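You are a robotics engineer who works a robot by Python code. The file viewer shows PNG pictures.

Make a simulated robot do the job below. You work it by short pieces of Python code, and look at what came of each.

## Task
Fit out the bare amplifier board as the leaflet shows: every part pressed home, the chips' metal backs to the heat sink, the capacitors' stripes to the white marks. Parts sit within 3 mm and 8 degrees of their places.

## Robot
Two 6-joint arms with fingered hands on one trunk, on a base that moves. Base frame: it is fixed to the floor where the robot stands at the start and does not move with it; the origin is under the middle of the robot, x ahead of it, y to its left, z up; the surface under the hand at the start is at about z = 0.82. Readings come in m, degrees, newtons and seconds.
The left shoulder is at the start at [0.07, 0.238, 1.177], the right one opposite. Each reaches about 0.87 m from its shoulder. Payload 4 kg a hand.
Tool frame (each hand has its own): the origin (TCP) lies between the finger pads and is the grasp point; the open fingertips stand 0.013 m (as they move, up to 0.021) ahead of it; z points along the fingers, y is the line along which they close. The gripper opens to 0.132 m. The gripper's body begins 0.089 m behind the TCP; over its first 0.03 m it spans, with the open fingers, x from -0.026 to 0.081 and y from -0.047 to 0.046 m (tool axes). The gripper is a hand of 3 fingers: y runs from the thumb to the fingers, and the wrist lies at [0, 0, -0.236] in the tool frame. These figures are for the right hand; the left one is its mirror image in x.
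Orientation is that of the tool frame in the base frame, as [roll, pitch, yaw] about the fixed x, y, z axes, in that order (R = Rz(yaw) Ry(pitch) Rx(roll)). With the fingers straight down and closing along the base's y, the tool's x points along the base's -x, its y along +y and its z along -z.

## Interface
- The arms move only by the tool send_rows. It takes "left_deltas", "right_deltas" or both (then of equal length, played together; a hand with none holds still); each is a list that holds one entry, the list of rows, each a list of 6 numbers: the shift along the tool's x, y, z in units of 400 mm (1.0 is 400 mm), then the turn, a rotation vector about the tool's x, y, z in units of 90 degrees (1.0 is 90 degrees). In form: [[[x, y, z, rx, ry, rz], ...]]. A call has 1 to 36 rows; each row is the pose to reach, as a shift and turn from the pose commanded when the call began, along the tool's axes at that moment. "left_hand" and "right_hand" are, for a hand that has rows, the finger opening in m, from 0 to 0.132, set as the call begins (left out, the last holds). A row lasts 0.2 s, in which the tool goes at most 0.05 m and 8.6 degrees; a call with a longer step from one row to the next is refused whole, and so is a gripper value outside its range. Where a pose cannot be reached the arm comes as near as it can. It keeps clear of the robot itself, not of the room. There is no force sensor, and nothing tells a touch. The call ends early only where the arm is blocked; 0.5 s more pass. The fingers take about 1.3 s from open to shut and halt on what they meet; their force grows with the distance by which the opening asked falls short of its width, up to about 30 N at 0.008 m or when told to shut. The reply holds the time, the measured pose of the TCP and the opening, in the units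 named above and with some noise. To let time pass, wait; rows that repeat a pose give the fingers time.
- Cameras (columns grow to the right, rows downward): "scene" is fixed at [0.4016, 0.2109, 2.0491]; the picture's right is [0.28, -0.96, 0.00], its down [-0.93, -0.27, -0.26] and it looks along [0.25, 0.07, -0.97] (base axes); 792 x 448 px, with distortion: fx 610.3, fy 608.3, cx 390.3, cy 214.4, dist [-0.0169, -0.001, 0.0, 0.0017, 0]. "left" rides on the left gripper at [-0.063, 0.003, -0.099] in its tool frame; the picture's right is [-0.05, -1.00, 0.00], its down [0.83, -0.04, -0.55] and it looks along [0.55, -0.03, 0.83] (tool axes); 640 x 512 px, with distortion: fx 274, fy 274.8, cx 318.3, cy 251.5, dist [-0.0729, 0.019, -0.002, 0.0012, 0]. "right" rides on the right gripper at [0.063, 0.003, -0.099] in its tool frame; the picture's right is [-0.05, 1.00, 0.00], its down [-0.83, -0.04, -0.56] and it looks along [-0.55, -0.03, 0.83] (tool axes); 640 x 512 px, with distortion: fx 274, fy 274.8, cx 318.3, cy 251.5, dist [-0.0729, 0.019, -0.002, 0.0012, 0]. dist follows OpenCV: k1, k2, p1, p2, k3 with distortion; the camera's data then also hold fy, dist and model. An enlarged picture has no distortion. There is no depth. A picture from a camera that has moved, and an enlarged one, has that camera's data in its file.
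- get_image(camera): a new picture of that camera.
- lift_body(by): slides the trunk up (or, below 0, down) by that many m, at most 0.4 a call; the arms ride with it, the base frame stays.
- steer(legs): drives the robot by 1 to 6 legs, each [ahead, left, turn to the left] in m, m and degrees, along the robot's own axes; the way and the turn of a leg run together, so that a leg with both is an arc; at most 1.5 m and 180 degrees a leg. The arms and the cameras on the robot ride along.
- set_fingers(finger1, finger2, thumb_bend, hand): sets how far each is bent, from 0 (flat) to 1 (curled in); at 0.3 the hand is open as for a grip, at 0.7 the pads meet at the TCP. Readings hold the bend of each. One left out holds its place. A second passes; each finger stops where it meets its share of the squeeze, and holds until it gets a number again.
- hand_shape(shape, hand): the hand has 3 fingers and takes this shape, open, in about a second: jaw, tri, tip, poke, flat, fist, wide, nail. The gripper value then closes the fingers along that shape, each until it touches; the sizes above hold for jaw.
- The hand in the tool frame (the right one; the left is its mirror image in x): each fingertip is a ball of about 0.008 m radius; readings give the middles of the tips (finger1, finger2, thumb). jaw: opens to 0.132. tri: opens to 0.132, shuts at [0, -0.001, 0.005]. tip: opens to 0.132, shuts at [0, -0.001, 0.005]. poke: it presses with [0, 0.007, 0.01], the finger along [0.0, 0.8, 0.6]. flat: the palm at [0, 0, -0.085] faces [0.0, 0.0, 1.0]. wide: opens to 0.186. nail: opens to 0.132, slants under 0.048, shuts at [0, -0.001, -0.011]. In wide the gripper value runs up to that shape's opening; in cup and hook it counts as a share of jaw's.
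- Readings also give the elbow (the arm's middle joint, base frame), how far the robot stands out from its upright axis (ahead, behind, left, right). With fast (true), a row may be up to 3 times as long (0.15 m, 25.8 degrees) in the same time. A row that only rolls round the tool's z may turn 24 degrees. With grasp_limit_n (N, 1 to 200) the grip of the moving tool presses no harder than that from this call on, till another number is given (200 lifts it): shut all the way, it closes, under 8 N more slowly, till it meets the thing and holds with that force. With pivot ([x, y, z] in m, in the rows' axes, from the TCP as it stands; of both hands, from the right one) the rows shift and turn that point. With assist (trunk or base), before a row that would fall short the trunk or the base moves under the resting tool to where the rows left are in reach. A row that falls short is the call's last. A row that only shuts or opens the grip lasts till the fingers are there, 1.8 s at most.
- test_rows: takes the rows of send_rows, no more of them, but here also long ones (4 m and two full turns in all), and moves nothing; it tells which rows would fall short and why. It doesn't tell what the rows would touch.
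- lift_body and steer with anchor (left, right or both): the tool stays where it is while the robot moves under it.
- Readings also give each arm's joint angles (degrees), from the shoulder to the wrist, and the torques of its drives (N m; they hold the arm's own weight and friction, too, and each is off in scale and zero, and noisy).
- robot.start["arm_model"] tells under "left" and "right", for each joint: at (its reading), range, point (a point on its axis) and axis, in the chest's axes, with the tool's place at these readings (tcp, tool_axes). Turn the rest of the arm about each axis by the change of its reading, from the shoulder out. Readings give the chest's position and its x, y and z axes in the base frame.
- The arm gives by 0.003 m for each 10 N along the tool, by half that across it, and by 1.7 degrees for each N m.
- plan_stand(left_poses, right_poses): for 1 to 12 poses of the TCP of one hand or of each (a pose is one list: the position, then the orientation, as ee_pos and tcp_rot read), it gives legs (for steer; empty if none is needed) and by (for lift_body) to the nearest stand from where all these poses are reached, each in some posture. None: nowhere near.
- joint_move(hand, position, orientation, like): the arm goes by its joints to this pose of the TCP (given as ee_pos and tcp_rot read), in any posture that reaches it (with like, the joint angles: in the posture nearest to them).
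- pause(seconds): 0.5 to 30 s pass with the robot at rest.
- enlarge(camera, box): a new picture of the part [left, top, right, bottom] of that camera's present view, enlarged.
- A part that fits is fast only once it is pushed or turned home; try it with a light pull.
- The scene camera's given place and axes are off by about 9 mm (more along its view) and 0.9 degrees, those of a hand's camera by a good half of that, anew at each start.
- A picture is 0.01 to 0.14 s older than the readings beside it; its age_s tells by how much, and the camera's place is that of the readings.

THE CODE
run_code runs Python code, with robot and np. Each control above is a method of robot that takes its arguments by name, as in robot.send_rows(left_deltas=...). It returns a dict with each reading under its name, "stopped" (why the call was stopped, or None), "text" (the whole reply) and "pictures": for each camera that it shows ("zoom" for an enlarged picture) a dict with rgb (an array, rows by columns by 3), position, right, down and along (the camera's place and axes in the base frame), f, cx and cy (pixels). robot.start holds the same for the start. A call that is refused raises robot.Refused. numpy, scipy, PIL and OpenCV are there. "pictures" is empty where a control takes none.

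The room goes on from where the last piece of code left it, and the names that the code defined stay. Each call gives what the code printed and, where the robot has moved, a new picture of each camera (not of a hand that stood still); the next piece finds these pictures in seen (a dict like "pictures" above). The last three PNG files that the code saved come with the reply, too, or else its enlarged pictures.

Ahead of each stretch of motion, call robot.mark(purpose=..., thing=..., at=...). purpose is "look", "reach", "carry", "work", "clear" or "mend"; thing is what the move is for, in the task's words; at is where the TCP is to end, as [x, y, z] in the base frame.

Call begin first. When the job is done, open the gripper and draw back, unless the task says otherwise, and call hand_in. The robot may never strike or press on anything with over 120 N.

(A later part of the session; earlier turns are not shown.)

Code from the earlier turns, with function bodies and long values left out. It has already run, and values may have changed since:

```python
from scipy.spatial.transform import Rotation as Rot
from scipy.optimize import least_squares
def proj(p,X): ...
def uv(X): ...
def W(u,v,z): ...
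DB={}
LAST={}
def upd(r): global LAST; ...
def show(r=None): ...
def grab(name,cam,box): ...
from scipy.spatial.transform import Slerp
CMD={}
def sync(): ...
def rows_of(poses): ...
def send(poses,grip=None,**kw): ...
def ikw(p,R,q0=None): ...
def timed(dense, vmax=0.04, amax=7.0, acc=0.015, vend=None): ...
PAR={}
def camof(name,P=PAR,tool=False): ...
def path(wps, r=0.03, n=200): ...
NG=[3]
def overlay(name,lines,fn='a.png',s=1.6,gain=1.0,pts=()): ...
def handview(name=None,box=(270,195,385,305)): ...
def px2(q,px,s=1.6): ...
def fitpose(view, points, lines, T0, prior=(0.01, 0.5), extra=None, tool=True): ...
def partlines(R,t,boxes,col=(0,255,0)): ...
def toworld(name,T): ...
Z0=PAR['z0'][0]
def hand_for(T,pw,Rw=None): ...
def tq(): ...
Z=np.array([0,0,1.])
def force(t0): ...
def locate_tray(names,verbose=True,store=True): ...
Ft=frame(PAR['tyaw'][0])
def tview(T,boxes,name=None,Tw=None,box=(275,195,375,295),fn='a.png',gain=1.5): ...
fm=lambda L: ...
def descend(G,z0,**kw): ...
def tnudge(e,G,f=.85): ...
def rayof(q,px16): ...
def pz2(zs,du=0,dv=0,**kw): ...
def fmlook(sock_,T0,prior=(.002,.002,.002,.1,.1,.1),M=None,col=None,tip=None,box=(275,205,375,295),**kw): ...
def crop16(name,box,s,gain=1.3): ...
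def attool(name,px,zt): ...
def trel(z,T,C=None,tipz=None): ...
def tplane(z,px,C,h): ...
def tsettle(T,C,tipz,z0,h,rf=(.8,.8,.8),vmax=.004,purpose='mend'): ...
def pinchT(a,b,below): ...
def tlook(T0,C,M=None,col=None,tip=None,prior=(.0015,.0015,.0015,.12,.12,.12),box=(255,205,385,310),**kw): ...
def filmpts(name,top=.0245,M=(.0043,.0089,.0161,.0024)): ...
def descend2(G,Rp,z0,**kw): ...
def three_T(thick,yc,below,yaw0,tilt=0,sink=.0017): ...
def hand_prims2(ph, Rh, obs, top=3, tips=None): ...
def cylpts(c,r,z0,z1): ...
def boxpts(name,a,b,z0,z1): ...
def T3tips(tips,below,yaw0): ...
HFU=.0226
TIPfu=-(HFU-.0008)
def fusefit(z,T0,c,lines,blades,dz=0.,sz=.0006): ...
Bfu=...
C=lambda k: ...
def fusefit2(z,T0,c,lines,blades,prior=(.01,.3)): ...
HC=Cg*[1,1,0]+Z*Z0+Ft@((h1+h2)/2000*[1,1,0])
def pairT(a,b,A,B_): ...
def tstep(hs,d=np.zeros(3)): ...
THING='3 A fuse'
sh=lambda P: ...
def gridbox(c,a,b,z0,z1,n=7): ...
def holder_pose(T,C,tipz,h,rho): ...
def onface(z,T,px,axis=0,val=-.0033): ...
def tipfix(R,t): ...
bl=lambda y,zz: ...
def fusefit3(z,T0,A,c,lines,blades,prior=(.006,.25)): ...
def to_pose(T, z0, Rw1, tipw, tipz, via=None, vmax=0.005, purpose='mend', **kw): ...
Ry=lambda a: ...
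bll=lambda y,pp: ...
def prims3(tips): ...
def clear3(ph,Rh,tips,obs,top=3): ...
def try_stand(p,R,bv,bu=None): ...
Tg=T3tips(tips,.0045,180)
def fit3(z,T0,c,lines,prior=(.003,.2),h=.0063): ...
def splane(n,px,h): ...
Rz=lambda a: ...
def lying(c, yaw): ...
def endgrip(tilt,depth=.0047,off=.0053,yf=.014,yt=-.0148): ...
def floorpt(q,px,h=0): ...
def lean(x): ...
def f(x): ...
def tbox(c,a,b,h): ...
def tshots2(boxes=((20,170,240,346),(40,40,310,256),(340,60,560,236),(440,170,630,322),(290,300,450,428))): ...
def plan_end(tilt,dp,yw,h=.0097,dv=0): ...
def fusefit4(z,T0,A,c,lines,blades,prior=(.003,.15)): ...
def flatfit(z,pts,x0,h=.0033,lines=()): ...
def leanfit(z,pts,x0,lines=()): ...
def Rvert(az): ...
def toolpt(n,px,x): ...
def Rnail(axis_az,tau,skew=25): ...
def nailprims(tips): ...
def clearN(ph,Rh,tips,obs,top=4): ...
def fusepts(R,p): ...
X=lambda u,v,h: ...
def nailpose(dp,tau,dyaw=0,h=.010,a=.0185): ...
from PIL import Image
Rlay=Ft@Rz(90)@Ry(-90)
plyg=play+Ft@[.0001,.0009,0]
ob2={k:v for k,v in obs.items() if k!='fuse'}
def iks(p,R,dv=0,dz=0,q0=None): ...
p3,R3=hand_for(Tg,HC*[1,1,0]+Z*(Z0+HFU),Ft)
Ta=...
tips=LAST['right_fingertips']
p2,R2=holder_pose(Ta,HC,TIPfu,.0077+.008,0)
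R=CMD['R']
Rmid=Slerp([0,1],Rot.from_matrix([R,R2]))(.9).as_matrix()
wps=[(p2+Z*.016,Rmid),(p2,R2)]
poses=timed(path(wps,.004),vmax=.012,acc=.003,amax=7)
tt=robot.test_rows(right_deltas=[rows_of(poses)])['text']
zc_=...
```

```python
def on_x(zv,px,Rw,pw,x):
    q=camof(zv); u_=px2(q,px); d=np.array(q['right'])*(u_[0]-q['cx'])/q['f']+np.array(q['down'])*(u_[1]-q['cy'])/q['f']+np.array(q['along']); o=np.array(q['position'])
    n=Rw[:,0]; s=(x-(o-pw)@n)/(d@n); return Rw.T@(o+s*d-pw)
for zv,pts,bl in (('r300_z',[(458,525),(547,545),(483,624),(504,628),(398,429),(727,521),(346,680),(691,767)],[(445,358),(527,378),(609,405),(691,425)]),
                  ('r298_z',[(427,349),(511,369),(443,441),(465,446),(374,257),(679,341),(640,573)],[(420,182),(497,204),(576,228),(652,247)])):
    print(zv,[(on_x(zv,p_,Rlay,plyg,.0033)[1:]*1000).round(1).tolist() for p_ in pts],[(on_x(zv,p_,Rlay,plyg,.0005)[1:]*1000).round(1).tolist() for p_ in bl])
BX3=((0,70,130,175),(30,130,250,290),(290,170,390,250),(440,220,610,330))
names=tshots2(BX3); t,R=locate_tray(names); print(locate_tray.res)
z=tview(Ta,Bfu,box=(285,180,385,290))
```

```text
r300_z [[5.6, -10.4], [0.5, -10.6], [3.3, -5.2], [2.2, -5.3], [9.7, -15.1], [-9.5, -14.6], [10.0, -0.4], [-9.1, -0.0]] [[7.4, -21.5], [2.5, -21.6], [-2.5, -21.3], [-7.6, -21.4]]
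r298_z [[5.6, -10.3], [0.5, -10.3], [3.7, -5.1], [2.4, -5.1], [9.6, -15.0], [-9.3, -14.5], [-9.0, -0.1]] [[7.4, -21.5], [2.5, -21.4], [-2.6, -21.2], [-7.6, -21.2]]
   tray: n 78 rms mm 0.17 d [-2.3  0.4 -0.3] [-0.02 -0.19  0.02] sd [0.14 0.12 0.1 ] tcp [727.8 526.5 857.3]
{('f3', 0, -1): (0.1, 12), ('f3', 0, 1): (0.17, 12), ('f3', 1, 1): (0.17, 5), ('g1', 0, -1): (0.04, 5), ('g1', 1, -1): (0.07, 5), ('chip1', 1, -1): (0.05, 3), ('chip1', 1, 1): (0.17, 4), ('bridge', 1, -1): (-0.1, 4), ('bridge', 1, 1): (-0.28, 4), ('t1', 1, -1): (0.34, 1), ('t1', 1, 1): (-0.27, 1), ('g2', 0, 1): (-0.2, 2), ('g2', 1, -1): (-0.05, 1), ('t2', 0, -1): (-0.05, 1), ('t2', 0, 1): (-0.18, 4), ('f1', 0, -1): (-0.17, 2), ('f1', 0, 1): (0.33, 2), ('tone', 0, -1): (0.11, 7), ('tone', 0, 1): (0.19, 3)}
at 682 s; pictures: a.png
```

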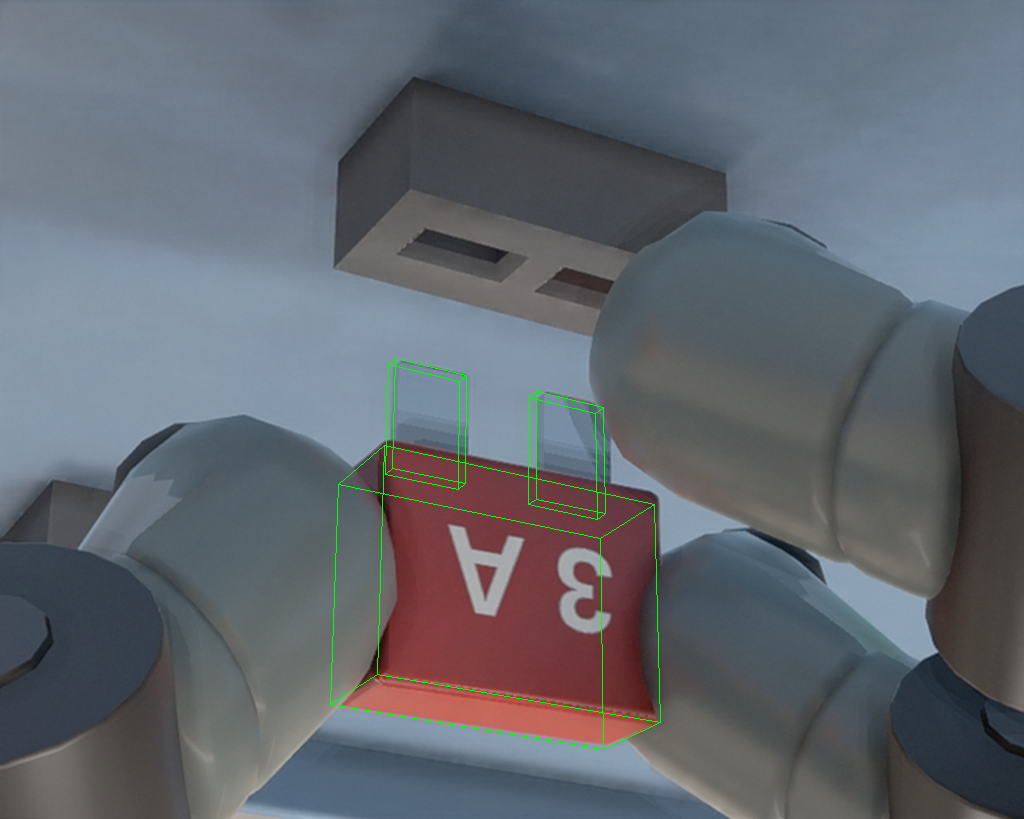

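```python
print([k for k in DB if k.endswith('_z')][-9:], z)
OBS={'r300_z':dict(A=[(458,525),(547,545),(483,624),(504,628)],c={'b++':(398,429),'b+-':(727,521),'t++':(346,680),'t+-':(691,767),'t--':(652,797),'t-+':(324,712)},bl=[(445,358),(527,378),(609,405),(691,425)]),
     'r298_z':dict(A=[(427,349),(511,369),(443,441),(465,446)],c={'b++':(374,257),'b+-':(679,341),'t+-':(640,573),'t--':(606,599)},bl=[(420,182),(497,204),(576,228),(652,247)]),
     'r297_z':dict(A=[(396,483),(472,494),(409,546),(427,549)],c={'t++':(309,573),'t+-':(580,619),'b-+':(353,349),'b+-':(636,466)},bl=[(400,305),(478,317),(559,335),(633,347)])}
def fmodel(m):
    a,b,hb,tip=m[:4]; A=[(a,m[4],m[8]),(a,m[5],m[8]),(a,m[6],m[9]),(a,m[7],m[9])]
    Cc=lambda k:((a if k[1]=='+' else -a),(b if k[2]=='+' else -b),(0 if k[0]=='t' else hb))
    return A,Cc,[(.0005,y,tip) for y in (.0075,.0025,-.0025,-.0075)]
def fb(x):
    A,Cc,BLd=fmodel(x[:10]); Rw=Rot.from_rotvec(Z*x[12]).as_matrix()@Rlay; pw=plyg+Ft@[x[10],x[11],x[0]-.0033+x[13]]; r=[]
    for zv,o in OBS.items():
        q=camof(zv)
        for X,px in list(zip(A,o['A']))+[(Cc(k),p_) for k,p_ in o['c'].items()]+list(zip(BLd,o['bl'])): r+=list(proj(q,pw+Rw@np.array(X))[0]-px2(q,px))
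    return np.r_[r,x[13]/.0003]
s=least_squares(fb,[.0033,.0094,-.0146,-.0218,.0053,.0002,.0033,.002,-.01,-.005,0,0,0,0],x_scale=[.001]*12+[.02,.001]); print((s.x*1000).round(2)); print(s.fun.round(1)); FMOD=s.x[:10]
```

```text
['r293_z', 'r294_z', 'r295_z', 'r296_z', 'r297_z', 'r298_z', 'r300_z', 'r301_z', 'r304_z'] r304_z
[  3.5    9.45 -14.34 -21.03   5.35   0.35   3.25   2.03  -9.85  -4.65  -0.52   0.17 -22.51   0.26]
[ 0.4  0.1 -0.1  2.6 -2.3  0.  -1.8  1.1  1.7  0.9 -0.5  0.2  1.8 -1.9  0.4 -1.7 -2.2 -0.5 -1.2  1.5 -0.8 -1.5  0.3  1.   0.6 -1.   0.1  1.   0.6
 -0.5 -0.4  0.6  1.5  0.6  0.5  0.8  0.9  0.9  1.1  0.1  1.2  0.1  0.1 -1.1 -0.8 -0.4  0.4 -0.4 -0.3 -1.8  0.2 -0.3 -0.5 -2.7 -0.2 -1.3  1.2 -1.9
  1.3 -1.9 -2.2  3.1  0.   2.4 -1.2 -1.6  1.5 -0.1 -0.8  0.3  0.1  2.  -1.5 -0.1  0.8  1.4  0.9]
at 682 s; pictures: none, as the robot has not moved
```

```python
def fusefit5(z,T0,A,c,lines,blades,side=1,prior=(.003,.15),draw=True):
    Am,Cc,BLd=fmodel(FMOD); sg=np.array([side,side,1])
    P=[(np.array(X)*sg,px) for X,px in zip(Am,A) if px]+[(Cc(k),px) for k,px in c.items()]+[(np.array(X)*sg,px) for X,px in zip(BLd,blades) if px]
    T=fitpose(z,P,[(Cc(k1),Cc(k2),px) for k1,k2,pp in lines for px in pp],T0,prior=prior)
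    print([(T[0].T@(np.array(x)-T[1])*1000).round(1) for x in LAST['right_fingertips']])
    if draw: overlay(z,partlines(*toworld(z,T),Bf5),'a.png',gain=1.8)
    return T
TIP5=-.021; Bf5=[(-.0035,.0035,-.00945,.00945,-.0143,0),(-.0005,.0005,-.0075,-.0025,TIP5,-.0143),(-.0005,.0005,.0025,.0075,TIP5,-.0143)]
z='r%d_y'%NG[0]; grab(z,'right',[302,218,370,286]); overlay(z,[],'a.png',gain=2.0)
```

```text
at 682 s; pictures: a.png
```

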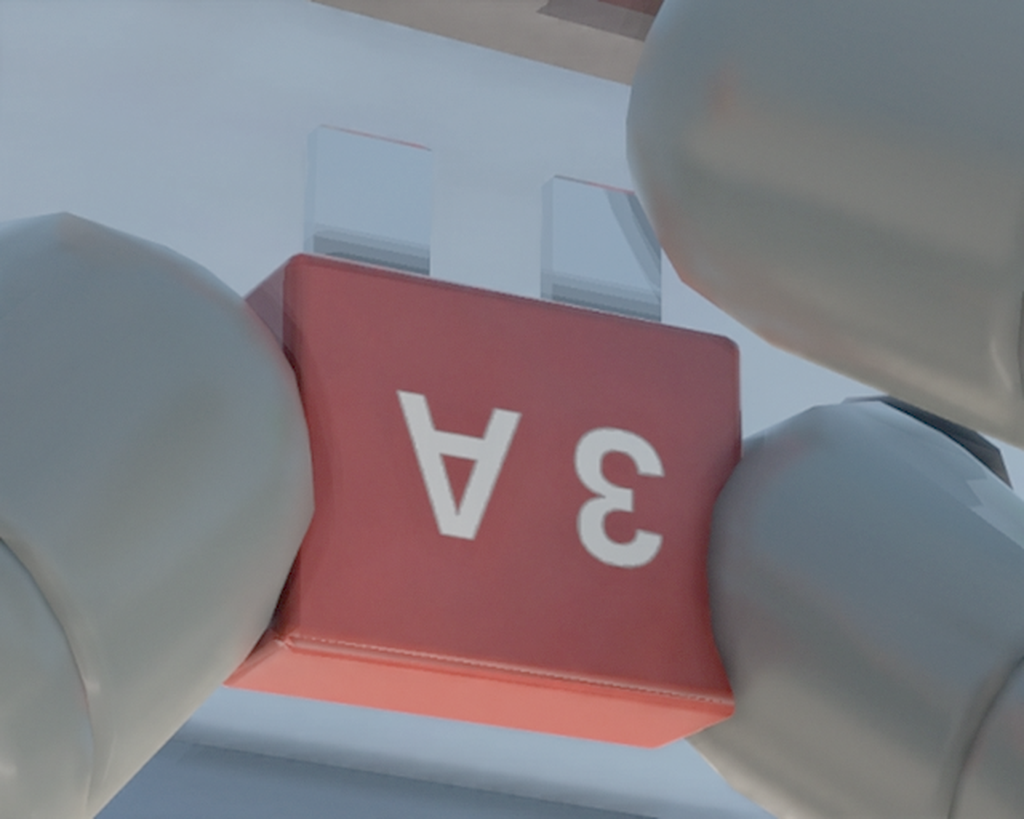

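```python
Ta=fusefit5(z,Ta,[(397,390),(521,411),(439,534),(473,539)],{'b++':(293,252),'b+-':(739,339),'t+-':(737,708),'t--':(652,749),'t++':(280,641),'t-+':(221,684)},[],[(319,124),(432,149),(554,175),None])
e,rv=trel(z,Ta,HC,TIP5)
```

```text
res [-1.   0.4 -2.2  0.8  2.2  1.   0.2  0.9  1.7  1.9  2.2  1.9  4.7 -1.1  0.2 -3.7  1.  -1.6 -7.4 -2.5 -0.8  1.   1.5  0.9 -2.2  0.  -0.1  0.   0.2
 -0.2  0.4 -0.1]
t mm [-10.5   5.5   2.4] sd [0.2 0.  0.3] rot sd [0.3 0.3 0.2]
[array([ 21.4,  -4.4, -16.2]), array([  2.4, -14.9,  -4.6]), array([ 0.2, 17.5, -4.8])]
   tip rel holder mm [-2.1  0.6 15.3] rot [ 1.2 -3.3  1.4]
at 682 s; pictures: a.png
```

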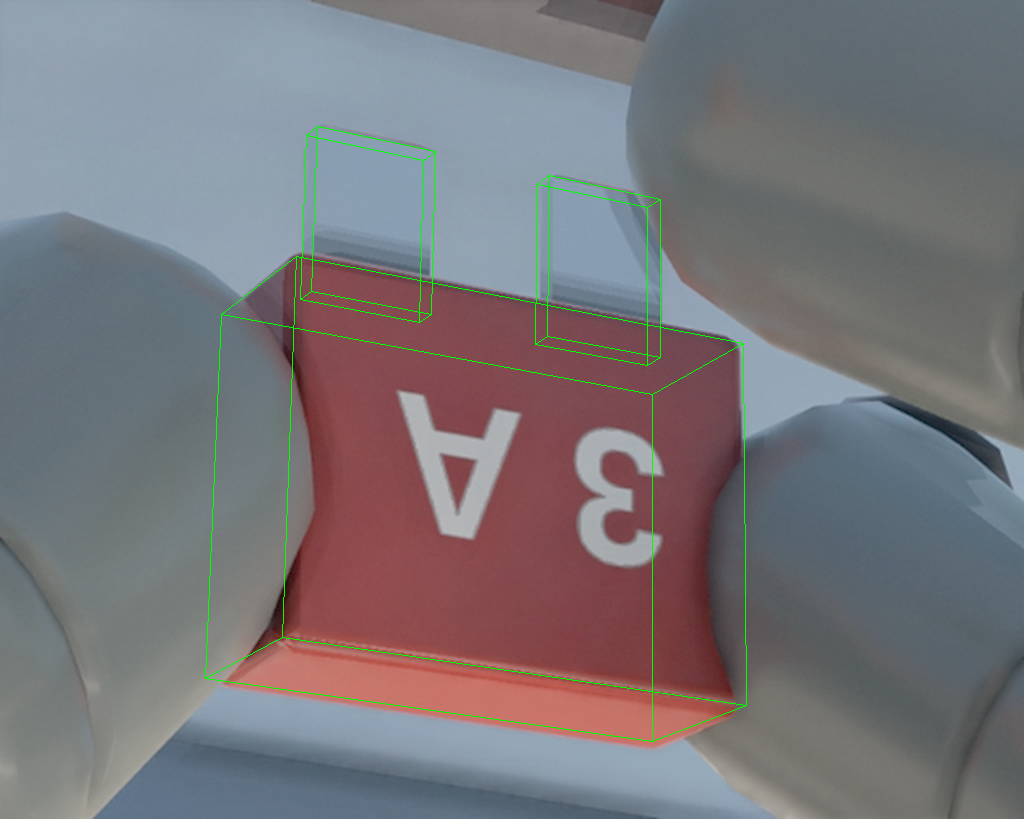

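```python
Ta=fusefit5(z,Ta,[(397,390),(521,411),(439,534),(473,539)],{'b++':(293,252),'b+-':(739,339),'t+-':(737,708),'t--':(652,749),'t++':(280,641)},[('t-+','t--',[(230,685),(450,718)])],[(319,124),(432,149),(554,175),None])
e,rv=trel(z,Ta,HC,TIP5)
pp,RR=holder_pose(Ta,HC,TIP5,.003,0); print(ikw(pp,RR),clear3(pp,RR,tips,ob2,3))
```

```text
res [-1.7 -0.1 -2.6  0.8  1.3  1.  -0.6  1.1  1.2  0.6  2.2  2.6  4.   0.6 -1.3 -2.  -0.5 -1.8 -1.2 -0.5  1.2  0.  -2.4 -0.3  1.   1.2  0.2 -0.  -0.2
  0.  -0.   0.1]
t mm [-10.    5.4   1.6] sd [0.2 0.  0.2] rot sd [0.3 0.3 0.2]
[array([ 20.7,  -4.6, -16.4]), array([  1.8, -15.3,  -5. ]), array([-0.6, 17.1, -5. ])]
   tip rel holder mm [-1.4  1.  15.6] rot [ 0.9 -3.2  1. ]
(array([  23.3513,   23.5683,    0.    ,   42.9236,   21.8481, -107.4647,   81.0146]), np.float64(4.0357487505831563e-13)) [(-0.8, 'floor', 'f1 tip'), (1.5, 'holder', 'th tip'), (12.4, 't1', 'th mid')]
at 682 s; pictures: a.png
```

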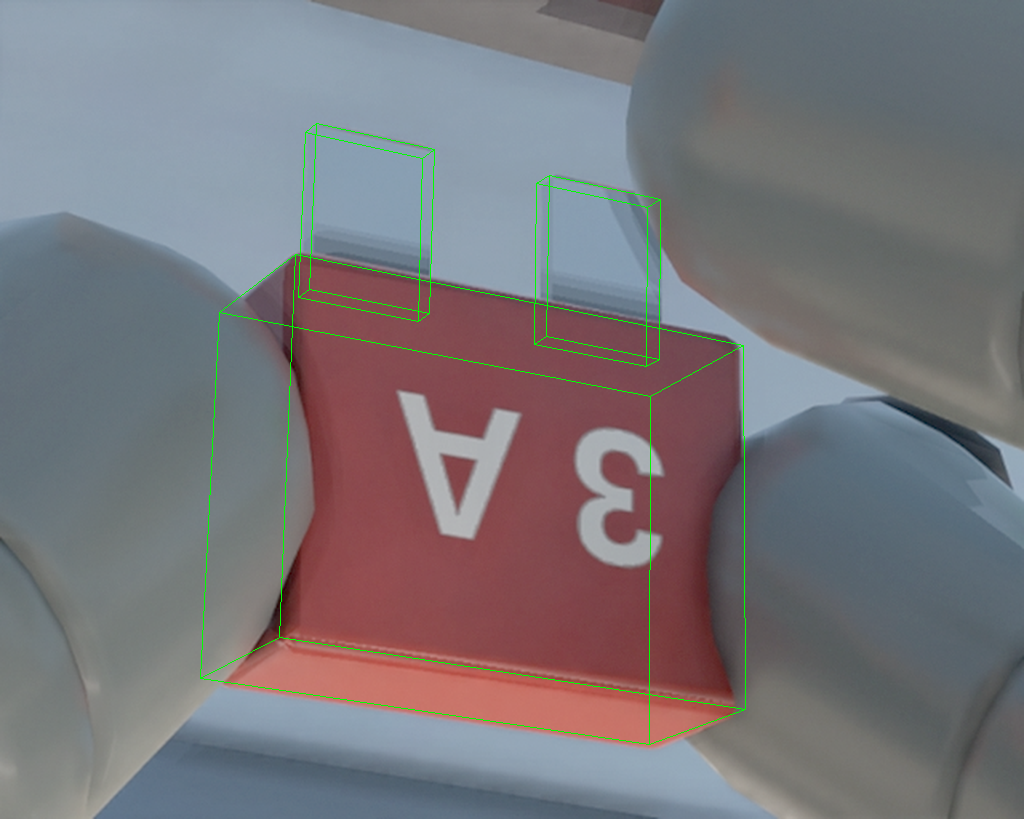

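```python
H0=HC*[1,1,0]+Z*Z0
to_pose(Ta,z,Ft@Ry(-.5),H0+Z*.0088,TIP5,via=[H0+Z*.012],vmax=.003)
def hlook(box=(292,195,376,286)):
    global z,names
    names=tshots2(BX3); t,R=locate_tray(names); z='r%d_y'%NG[0]; grab(z,'right',list(box))
    e,rv=trel(z,Ta,HC,TIP5); overlay(z,partlines(*toworld(z,Ta),Bf5)+partlines(Ft,H0+Z*.0077,[(-.00185,.00185,y-.0037,y+.0037,0,0) for y in (-.005,.005)],(255,0,255)),'a.png',gain=1.9); return e,rv
e,rv=hlook(); tq()
```

```text
t 682.8 tcp uvz [0.7318 0.5255 0.8496] rot [-175.0, 37.2, 39.6] w 0.0153 | base uv [0.2017 0.6711] phi 36.2 chest z 1.4241 | q [22.3, 24.1, 0.0, 45.7, 22.4, -108.8, 81.9]
   err uvz mm [-1.3  0.4 -1.4] rot [-0.07  0.33  0.12]
   tray: n 61 rms mm 0.22 d [-2.   0.4  0.3] [ 0.04 -0.28 -0.06] sd [0.15 0.09 0.09] tcp [729.7 525.9 849.9]
   tip rel holder mm [-0.4  0.2  8.6] rot [-0.3 -0.7 -0.3]
   torques [10.56, 5.65, -0.29, 3.99, -0.18, -0.55, 0.05] tips [[0.0124, 0.0201, 0.0038], [-0.0118, 0.0202, 0.0079], [-0.0005, -0.0097, 0.0022]]
at 683 s; pictures: scene, right, a.png
```

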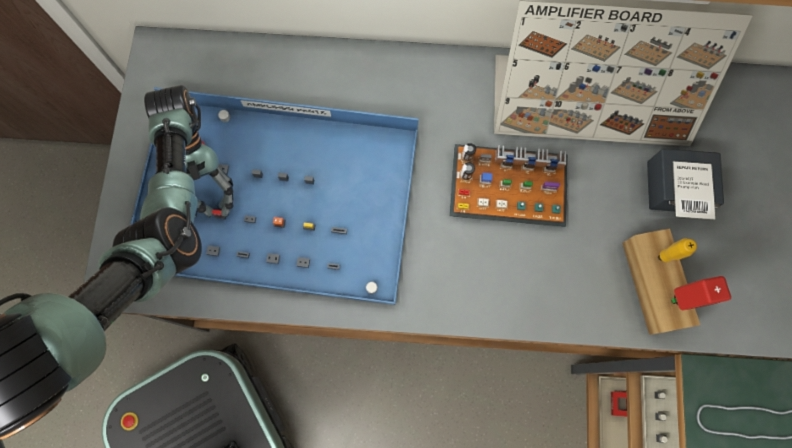

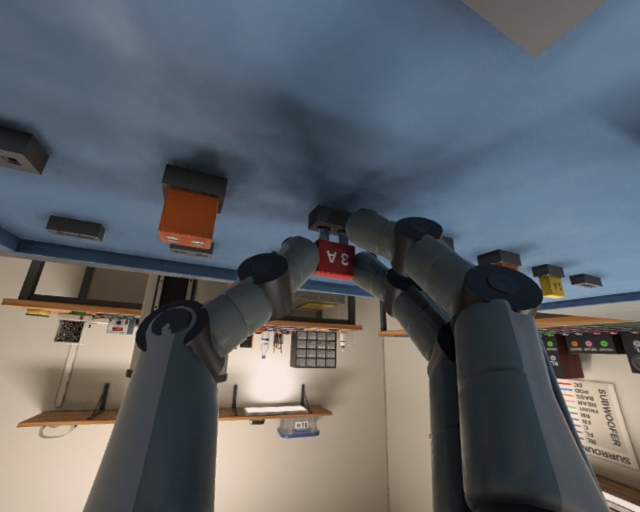

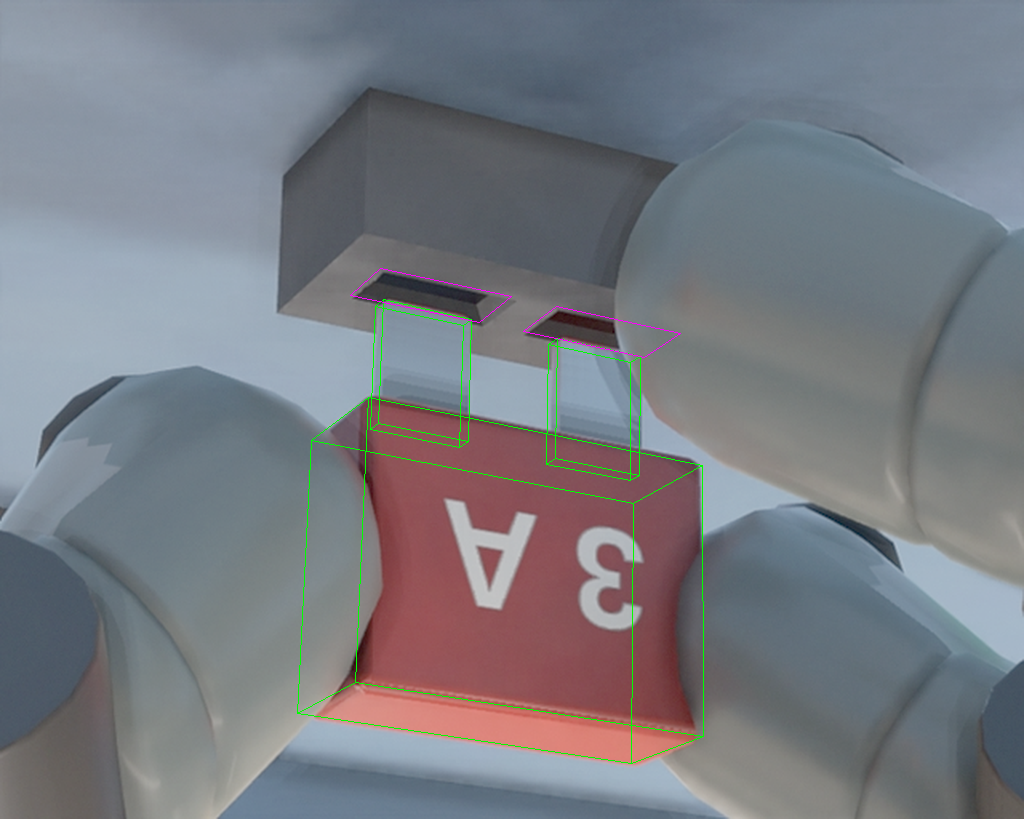

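```python
p=CMD['p'].copy(); R=CMD['R']; T_free=list(LAST['right_joint torques'])
d=Ft@np.array([.0004,-.0001,0]); robot.mark(purpose='mend',thing=THING,at=list(p+d-Z*.0046))
send([(p+d-Z*h,R) for h in (.0008,.002,.0033,.0046)]); force(T_free)
e,rv=hlook(); tq()
```

```text
t 683.9 tcp uvz [0.7344 0.5247 0.8459] rot [-175.2, 37.2, 39.6] w 0.0153 | base uv [0.2017 0.6711] phi 36.2 chest z 1.4238 | q [23.2, 23.9, 0.0, 43.8, 21.8, -107.9, 81.3]
   err uvz mm [ 1.  -0.3 -0.5] rot [-0.21  0.26  0.24]
   hand pushes with uvz N [-0.1 -0.1 -3.8]
   tray: n 22 rms mm 0.48 d [3.1 1.  1.1] [ 0.03 -0.06 -0.06] sd [1.09 0.33 0.17] tcp [737.5 525.7 847. ]
   tip rel holder mm [7.4 0.1 5.7] rot [-0.4 -0.5 -0.1]
   torques [8.75, 5.11, -0.34, 4.03, -0.14, -0.04, 0.1] tips [[0.0124, 0.0201, 0.0038], [-0.0118, 0.0202, 0.0079], [-0.0002, -0.0073, 0.0036]]
at 684 s; pictures: scene, a.png
```

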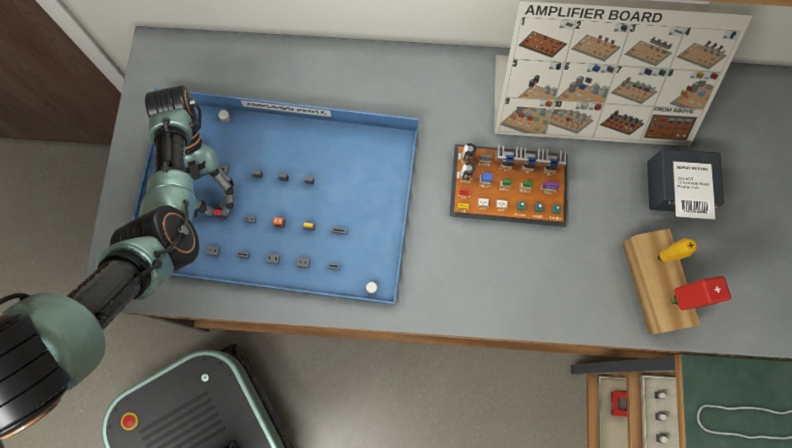

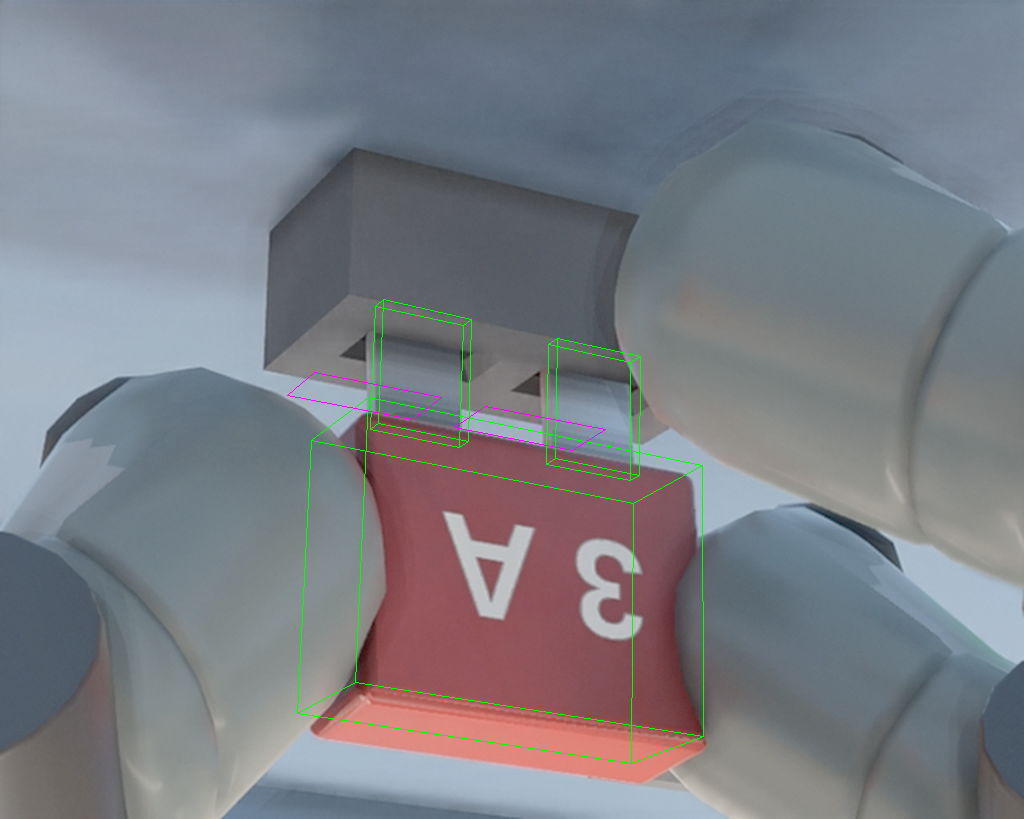

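```python
print(PAR['d'+names[0].split('_')[0]], names)
r=robot.get_image(camera='right'); Image.fromarray(r['pictures']['right']['rgb']).save('cur_r.png')
overlay(z,[],'a.png',gain=1.9)
```

```text
[ 0.0028  0.0016  0.0011  0.0008 -0.0008 -0.001 ] ['r306_a', 'r306_t0', 'r306_t1', 'r306_t2', 'r306_t3']
at 684 s; pictures: cur_r.png, a.png
```

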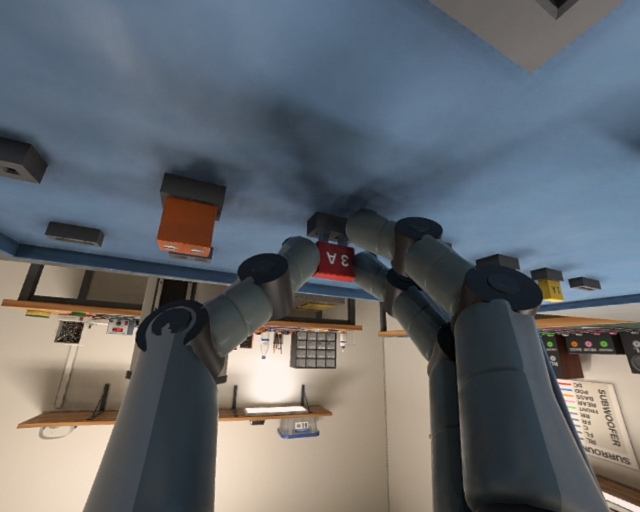

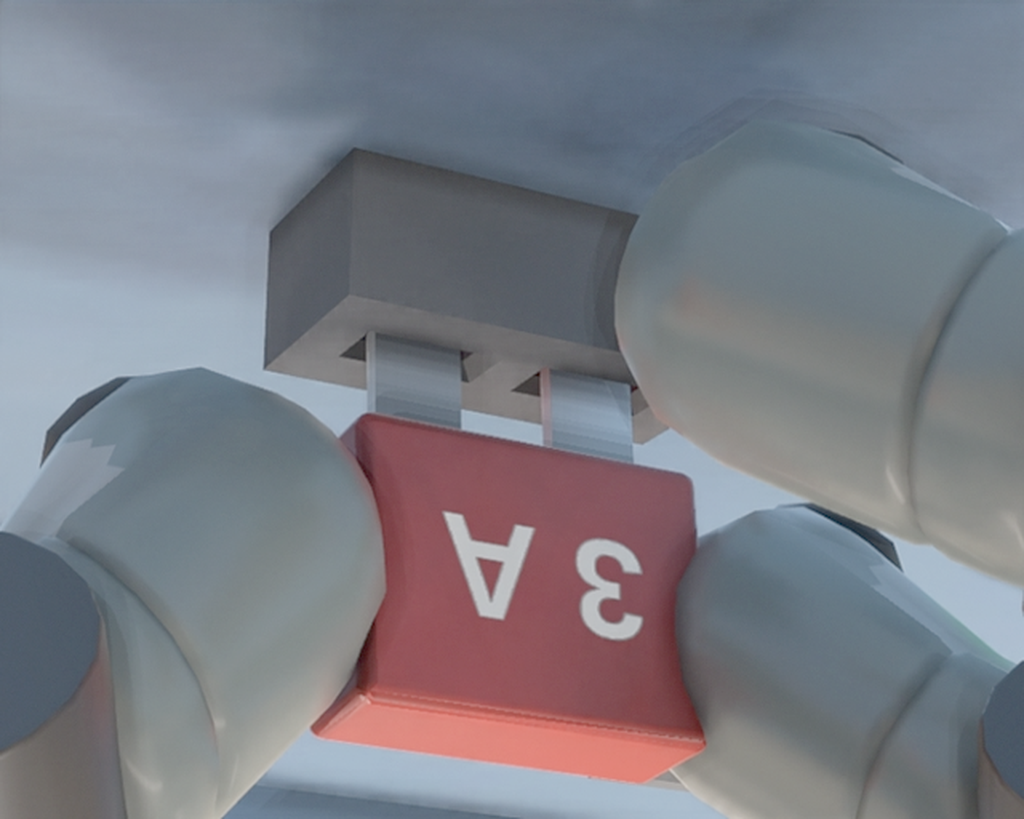

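```python
g=names[0].split('_')[0]; PAR['d'+g]=PAR['dr305'].copy()
grab(g+'_t9','right',[420,0,620,100]); t,R=locate_tray(names+[g+'_t9']); print(locate_tray.res)
Tb=fusefit5(z,Ta,[(442,511),(534,526),(478,616),(503,619)],{'b++':(363,411),'b+-':(692,476),'t+-':(707,741),'t--':(642,785),'t++':(361,694),'t-+':(310,733)},[],[None]*4)
e,rv=trel(z,Tb,HC,TIP5)
overlay(z,partlines(*toworld(z,Tb),Bf5)+partlines(Ft,H0+Z*.0077,[(-.00185,.00185,y-.0037,y+.0037,0,0) for y in (-.005,.005)]+[(-.0055,.0055,-.0115,.0115,-.0077,0)],(255,0,255)),'a.png',gain=1.9)
```

```text
tray: n 48 rms mm 0.22 d [-3.5  1.   1.3] [ 0.23 -0.49 -0.22] sd [0.14 0.09 0.07] tcp [730.9 525.7 847.2]
{('chip2', 0, -1): (0.25, 1), ('f3', 0, -1): (0.07, 8), ('f3', 1, -1): (-0.07, 2), ('f3', 1, 1): (0.14, 7), ('g1', 1, -1): (-0.05, 4), ('chip1', 1, -1): (0.05, 1), ('chip1', 1, 1): (-0.01, 4), ('bridge', 1, -1): (-0.07, 3), ('bridge', 1, 1): (-0.47, 3), ('g1', 0, -1): (0.73, 1), ('t1', 1, -1): (0.41, 2), ('t1', 1, 1): (-0.22, 1), ('f3', 0, 1): (0.18, 5), ('g2', 0, 1): (0.05, 1), ('t2', 0, 1): (0.01, 1), ('f1', 0, -1): (0.11, 1), ('f1', 0, 1): (0.09, 1), ('f1', 1, -1): (0.04, 1), ('tone', 0, 1): (-0.07, 1)}
res [-1.1  0.  -1.7  0.7  1.1  0.3 -0.1  0.6  0.1  1.2  1.7  0.9  2.   0.3 -0.8 -2.4  1.2 -1.8 -2.3  0.2 -0.2  0.1 -0.1  0.2 -0.5 -0.2]
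t mm [-10.5   5.7   1.3] sd [0.3 0.  0.4] rot sd [0.5 0.5 0.4]
[array([ 22.3,  -4.3, -15. ]), array([  2.3, -14.9,  -5.3]), array([ 0.7, 15.2, -7.1])]
   tip rel holder mm [-1.1 -0.4  6.5] rot [-0.   4.3  0.1]
at 684 s; pictures: a.png
```

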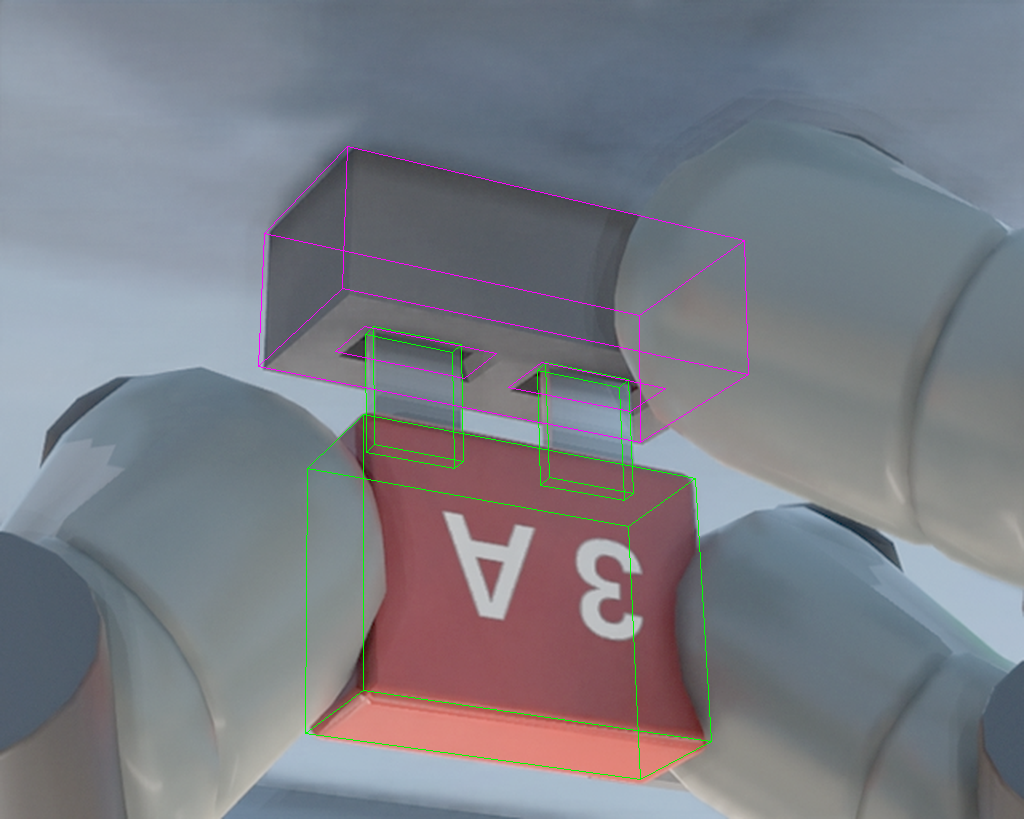

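```python
def hlook(T,box=(292,195,376,286),d0=None):
    global z,names
    prev=PAR['d'+names[0].split('_')[0]].copy() if d0 is None else d0
    names=tshots2(BX3); g=names[0].split('_')[0]; PAR['d'+g]=prev; grab(g+'_t9','right',[420,0,620,100]); t,R=locate_tray(names+[g+'_t9']); z='r%d_y'%NG[0]; grab(z,'right',list(box))
    e,rv=trel(z,T,HC,TIP5); overlay(z,partlines(*toworld(z,T),Bf5)+partlines(Ft,H0+Z*.0077,[(-.00185,.00185,y-.0037,y+.0037,0,0) for y in (-.005,.005)],(255,0,255)),'a.png',gain=1.9); return e,rv
p=CMD['p'].copy(); R=CMD['R']; d=Ft@np.array([-.0013,0,0])
send([(p+d*k,R) for k in (.5,1,1)]); force(T_free)
e,rv=hlook(Tb); tq()
```

```text
t 685.0 tcp uvz [0.7323 0.5237 0.8464] rot [-175.2, 37.1, 39.6] w 0.0188 | base uv [0.2017 0.6711] phi 36.2 chest z 1.4237 | q [22.7, 23.9, 0.0, 44.4, 21.9, -107.8, 81.5]
   err uvz mm [ 0.2 -1.3  0. ] rot [-0.16  0.17  0.24]
   hand pushes with uvz N [-0.9  0.8 -2.2]
   tray: n 16 rms mm 0.31 d [-9.   1.4 -0.2] [ 0.68 -0.17  0.17] sd [0.63 0.3  0.28] tcp [723.3 525.1 846.2]
   tip rel holder mm [-8.7 -1.1  5.4] rot [0.4 4.5 0.5]
   torques [9.27, 5.11, -0.32, 3.92, 0.26, -0.32, 0.0] tips [[0.0115, 0.0186, 0.0045], [-0.0115, 0.0173, 0.0073], [-0.0004, -0.0135, 0.0053]]
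at 685 s; pictures: scene, right, a.png
```

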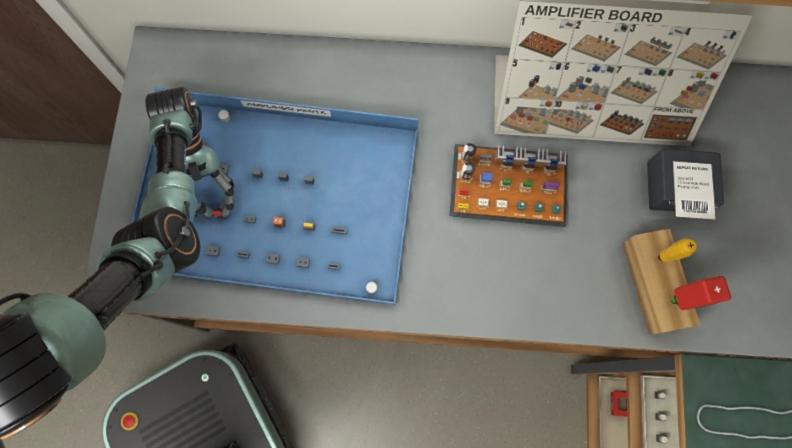

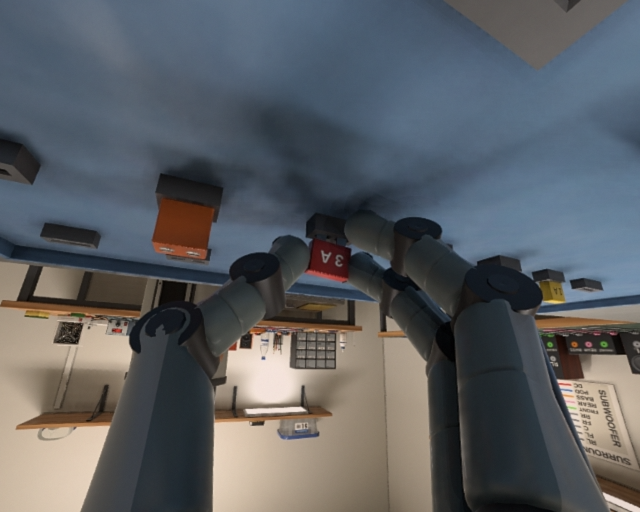

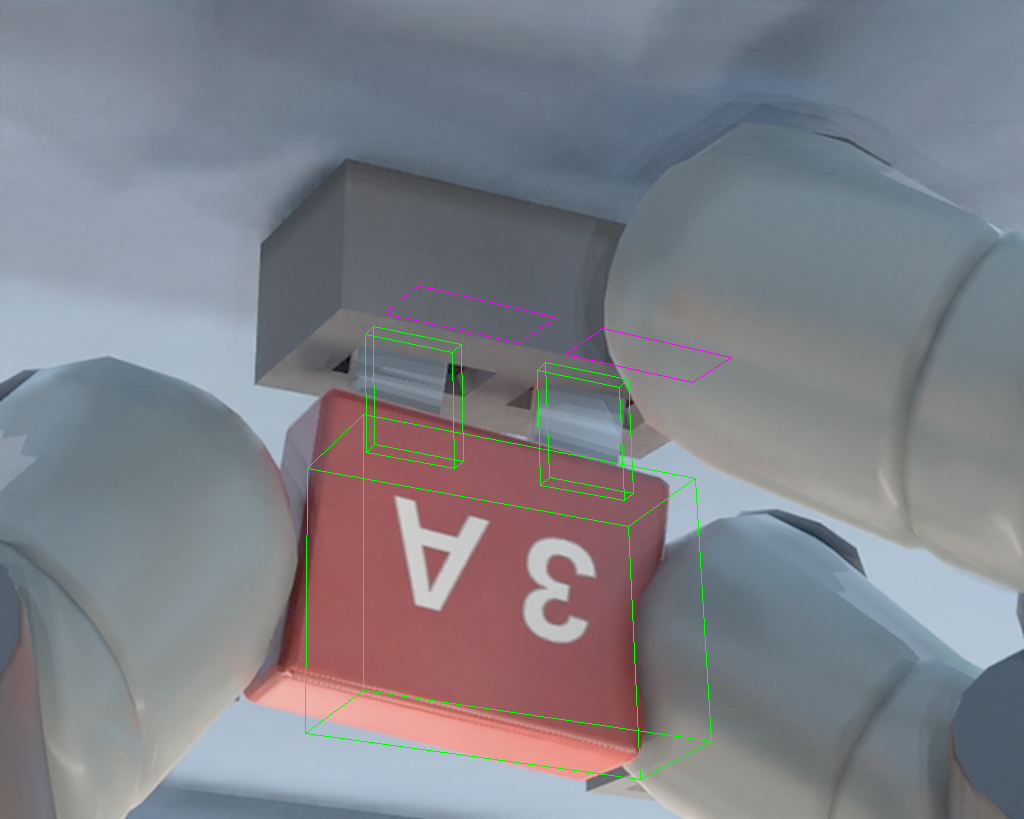

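```python
def hloc(z,pts,names):
    g=z.split('_')[0]
    def f(x):
        P=dict(PAR); P['d'+g]=x; q=camof(z,P)
        return np.r_[np.concatenate([proj(q,H0+Ft@np.array(X))[0]-px2(q,px) for X,px in pts]),(x-PAR['dr305'])/np.array([.001]*3+[.001]*3)]
    s=least_squares(f,PAR['dr305'],x_scale=[.001]*3+[.003]*3); PAR['d'+g]=s.x; print(s.fun.round(1),(uv(s.x[:3])*1000).round(1))
ha,hb=.0054,.0113
hloc(z,[((ha,hb,.0077),(342,309)),((-ha,hb,.0077),(255,383)),((ha,hb,0),(347,158)),((-ha,hb,0),(261,243)),((-ha,-hb,.0077),(641,459))],names)
Tc=fusefit5(z,Tb,[(394,494),(488,517),(417,605),(441,610)],{'b++':(327,387),'b+-':(671,480),'t+-':(640,755),'t--':(582,779),'t++':(282,670),'t-+':(241,697)},[],[None]*4)
e,rv=trel(z,Tc,HC,TIP5)
overlay(z,partlines(*toworld(z,Tc),Bf5)+partlines(Ft,H0+Z*.0077,[(-.00185,.00185,y-.0037,y+.0037,0,0) for y in (-.005,.005)]+[(-.0055,.0055,-.0115,.0115,-.0077,0)],(255,0,255)),'a.png',gain=1.9)
print(LAST['right_bend'])
```

```text
[-0.5 -1.9  0.4 -0.  -0.5  1.   0.6  1.7  0.  -0.7 -1.9  0.  -1.6  0.1  0.2  0.2] [-3.9  0.9 -1.3]
res [-0.7  0.  -0.9  0.7  0.4 -0.  -0.   0.3  0.4  0.4  0.7  1.   1.3 -0.6 -0.  -1.2  0.4 -0.6 -1.5 -0.1  0.2 -1.1  0.1 -1.1  0.4  0.2]
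t mm [-9.9  2.3  1.7] sd [0.3 0.  0.4] rot sd [0.5 0.6 0.4]
[array([ 19.4,  -6.2, -17.8]), array([  1.2, -14.8,  -6.1]), array([-1.7, 17.9, -5.6])]
   tip rel holder mm [-2.2 -0.6  4. ] rot [-5.9 -2.8  3.7]
[0.63, 0.63, 0.69]
at 685 s; pictures: a.png
```

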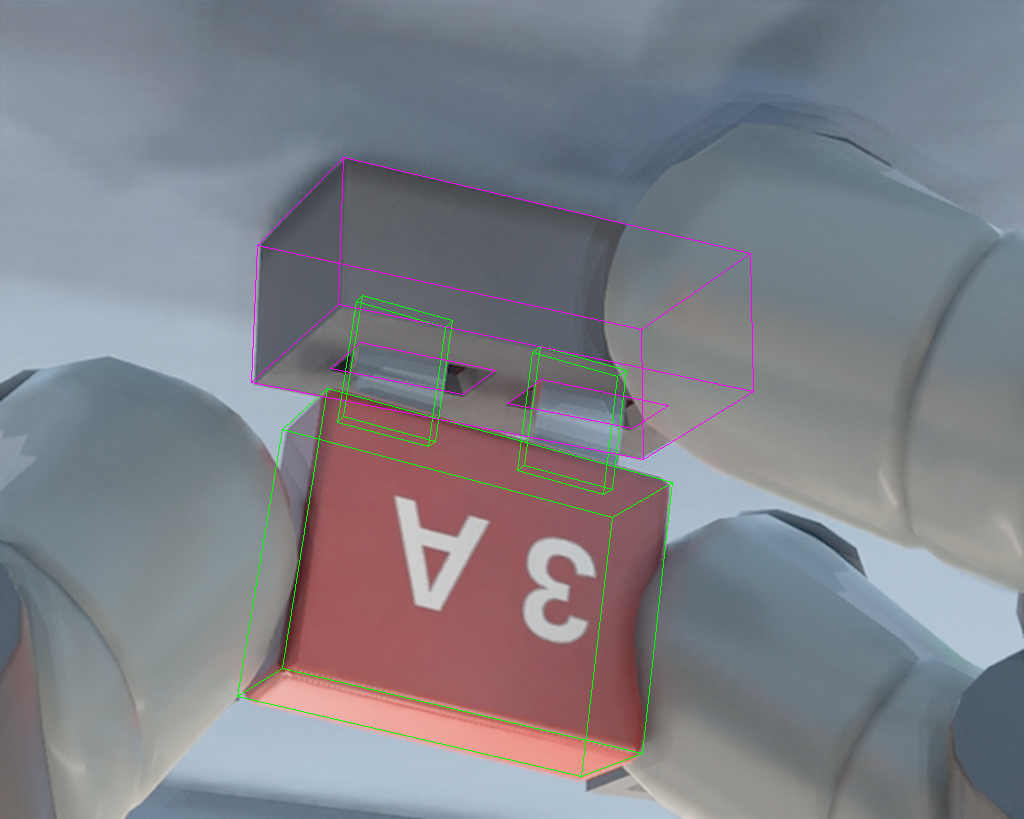

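```python
p=CMD['p'].copy(); R=CMD['R']; d=Ft@np.array([.0004,-.0016,-.0005])
send([(p+d*k,R) for k in (.4,.8,1)]); force(T_free); tq()
z=handview(box=(292,195,376,286)); overlay(z,[],'a.png',gain=1.9)
```

```text
t 685.9 tcp uvz [0.7313 0.5251 0.8466] rot [-175.1, 37.1, 39.7] w 0.0166 | base uv [0.2016 0.6711] phi 36.2 chest z 1.4237 | q [22.7, 23.9, 0.0, 44.5, 22.0, -107.9, 81.5]
   err uvz mm [-1.2  1.7  0.7] rot [-0.09  0.21  0.28]
   hand pushes with uvz N [ 0.4 -1.2 -2.7]
   torques [8.87, 6.68, -0.36, 3.95, -0.21, -0.14, 0.05] tips [[0.0121, 0.0193, 0.0044], [-0.0125, 0.0198, 0.008], [0.0001, -0.0103, 0.0042]]
at 686 s; pictures: scene, a.png
```

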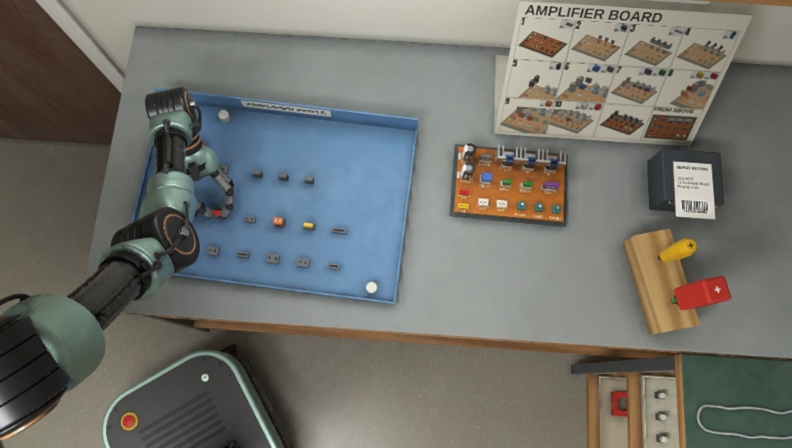

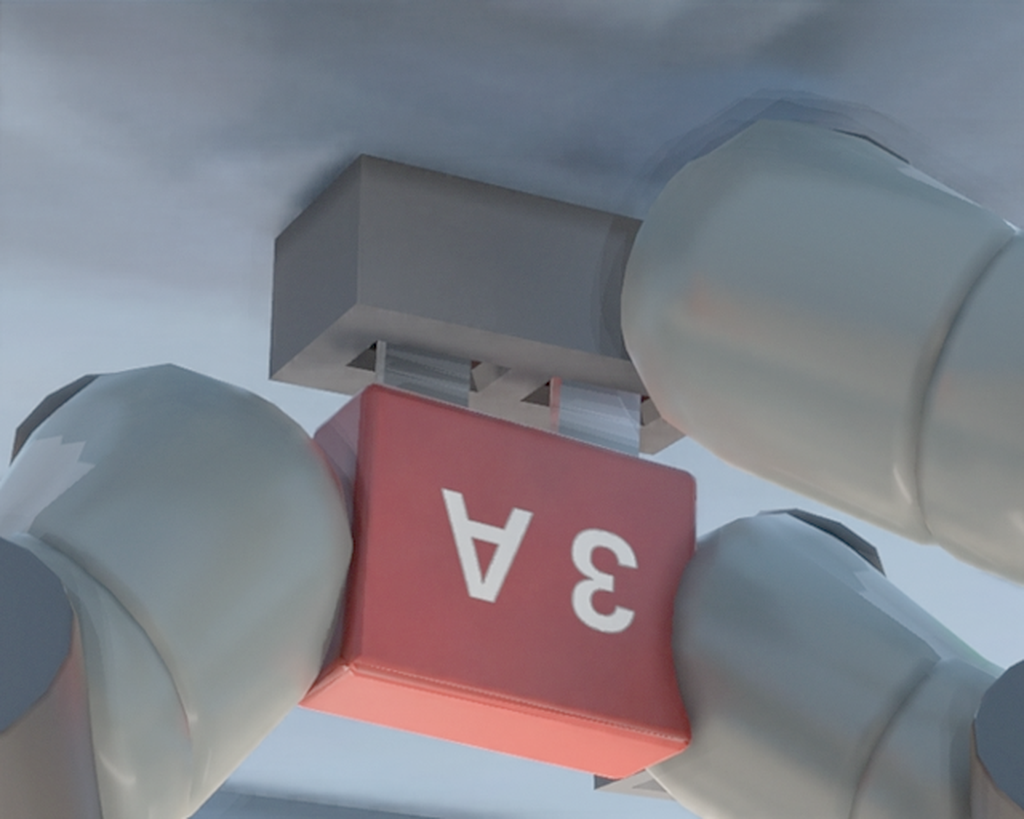

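```python
robot.mark(purpose='clear',thing=THING,at=list(CMD['p']+Z*.03))
upd(robot.set_fingers(finger2=.585,thumb_bend=.645,hand='right')); tq()
z=handview(box=(282,190,386,290)); overlay(z,[],'a.png',gain=1.9)
```

```text
torques [9.25, 5.82, -0.28, 3.95, -0.1, -0.38, 0.04] tips [[0.0119, 0.0182, 0.0052], [-0.0117, 0.027, 0.0078], [0.0004, -0.0183, 0.0031]]
at 687 s; pictures: scene, right, a.png
```

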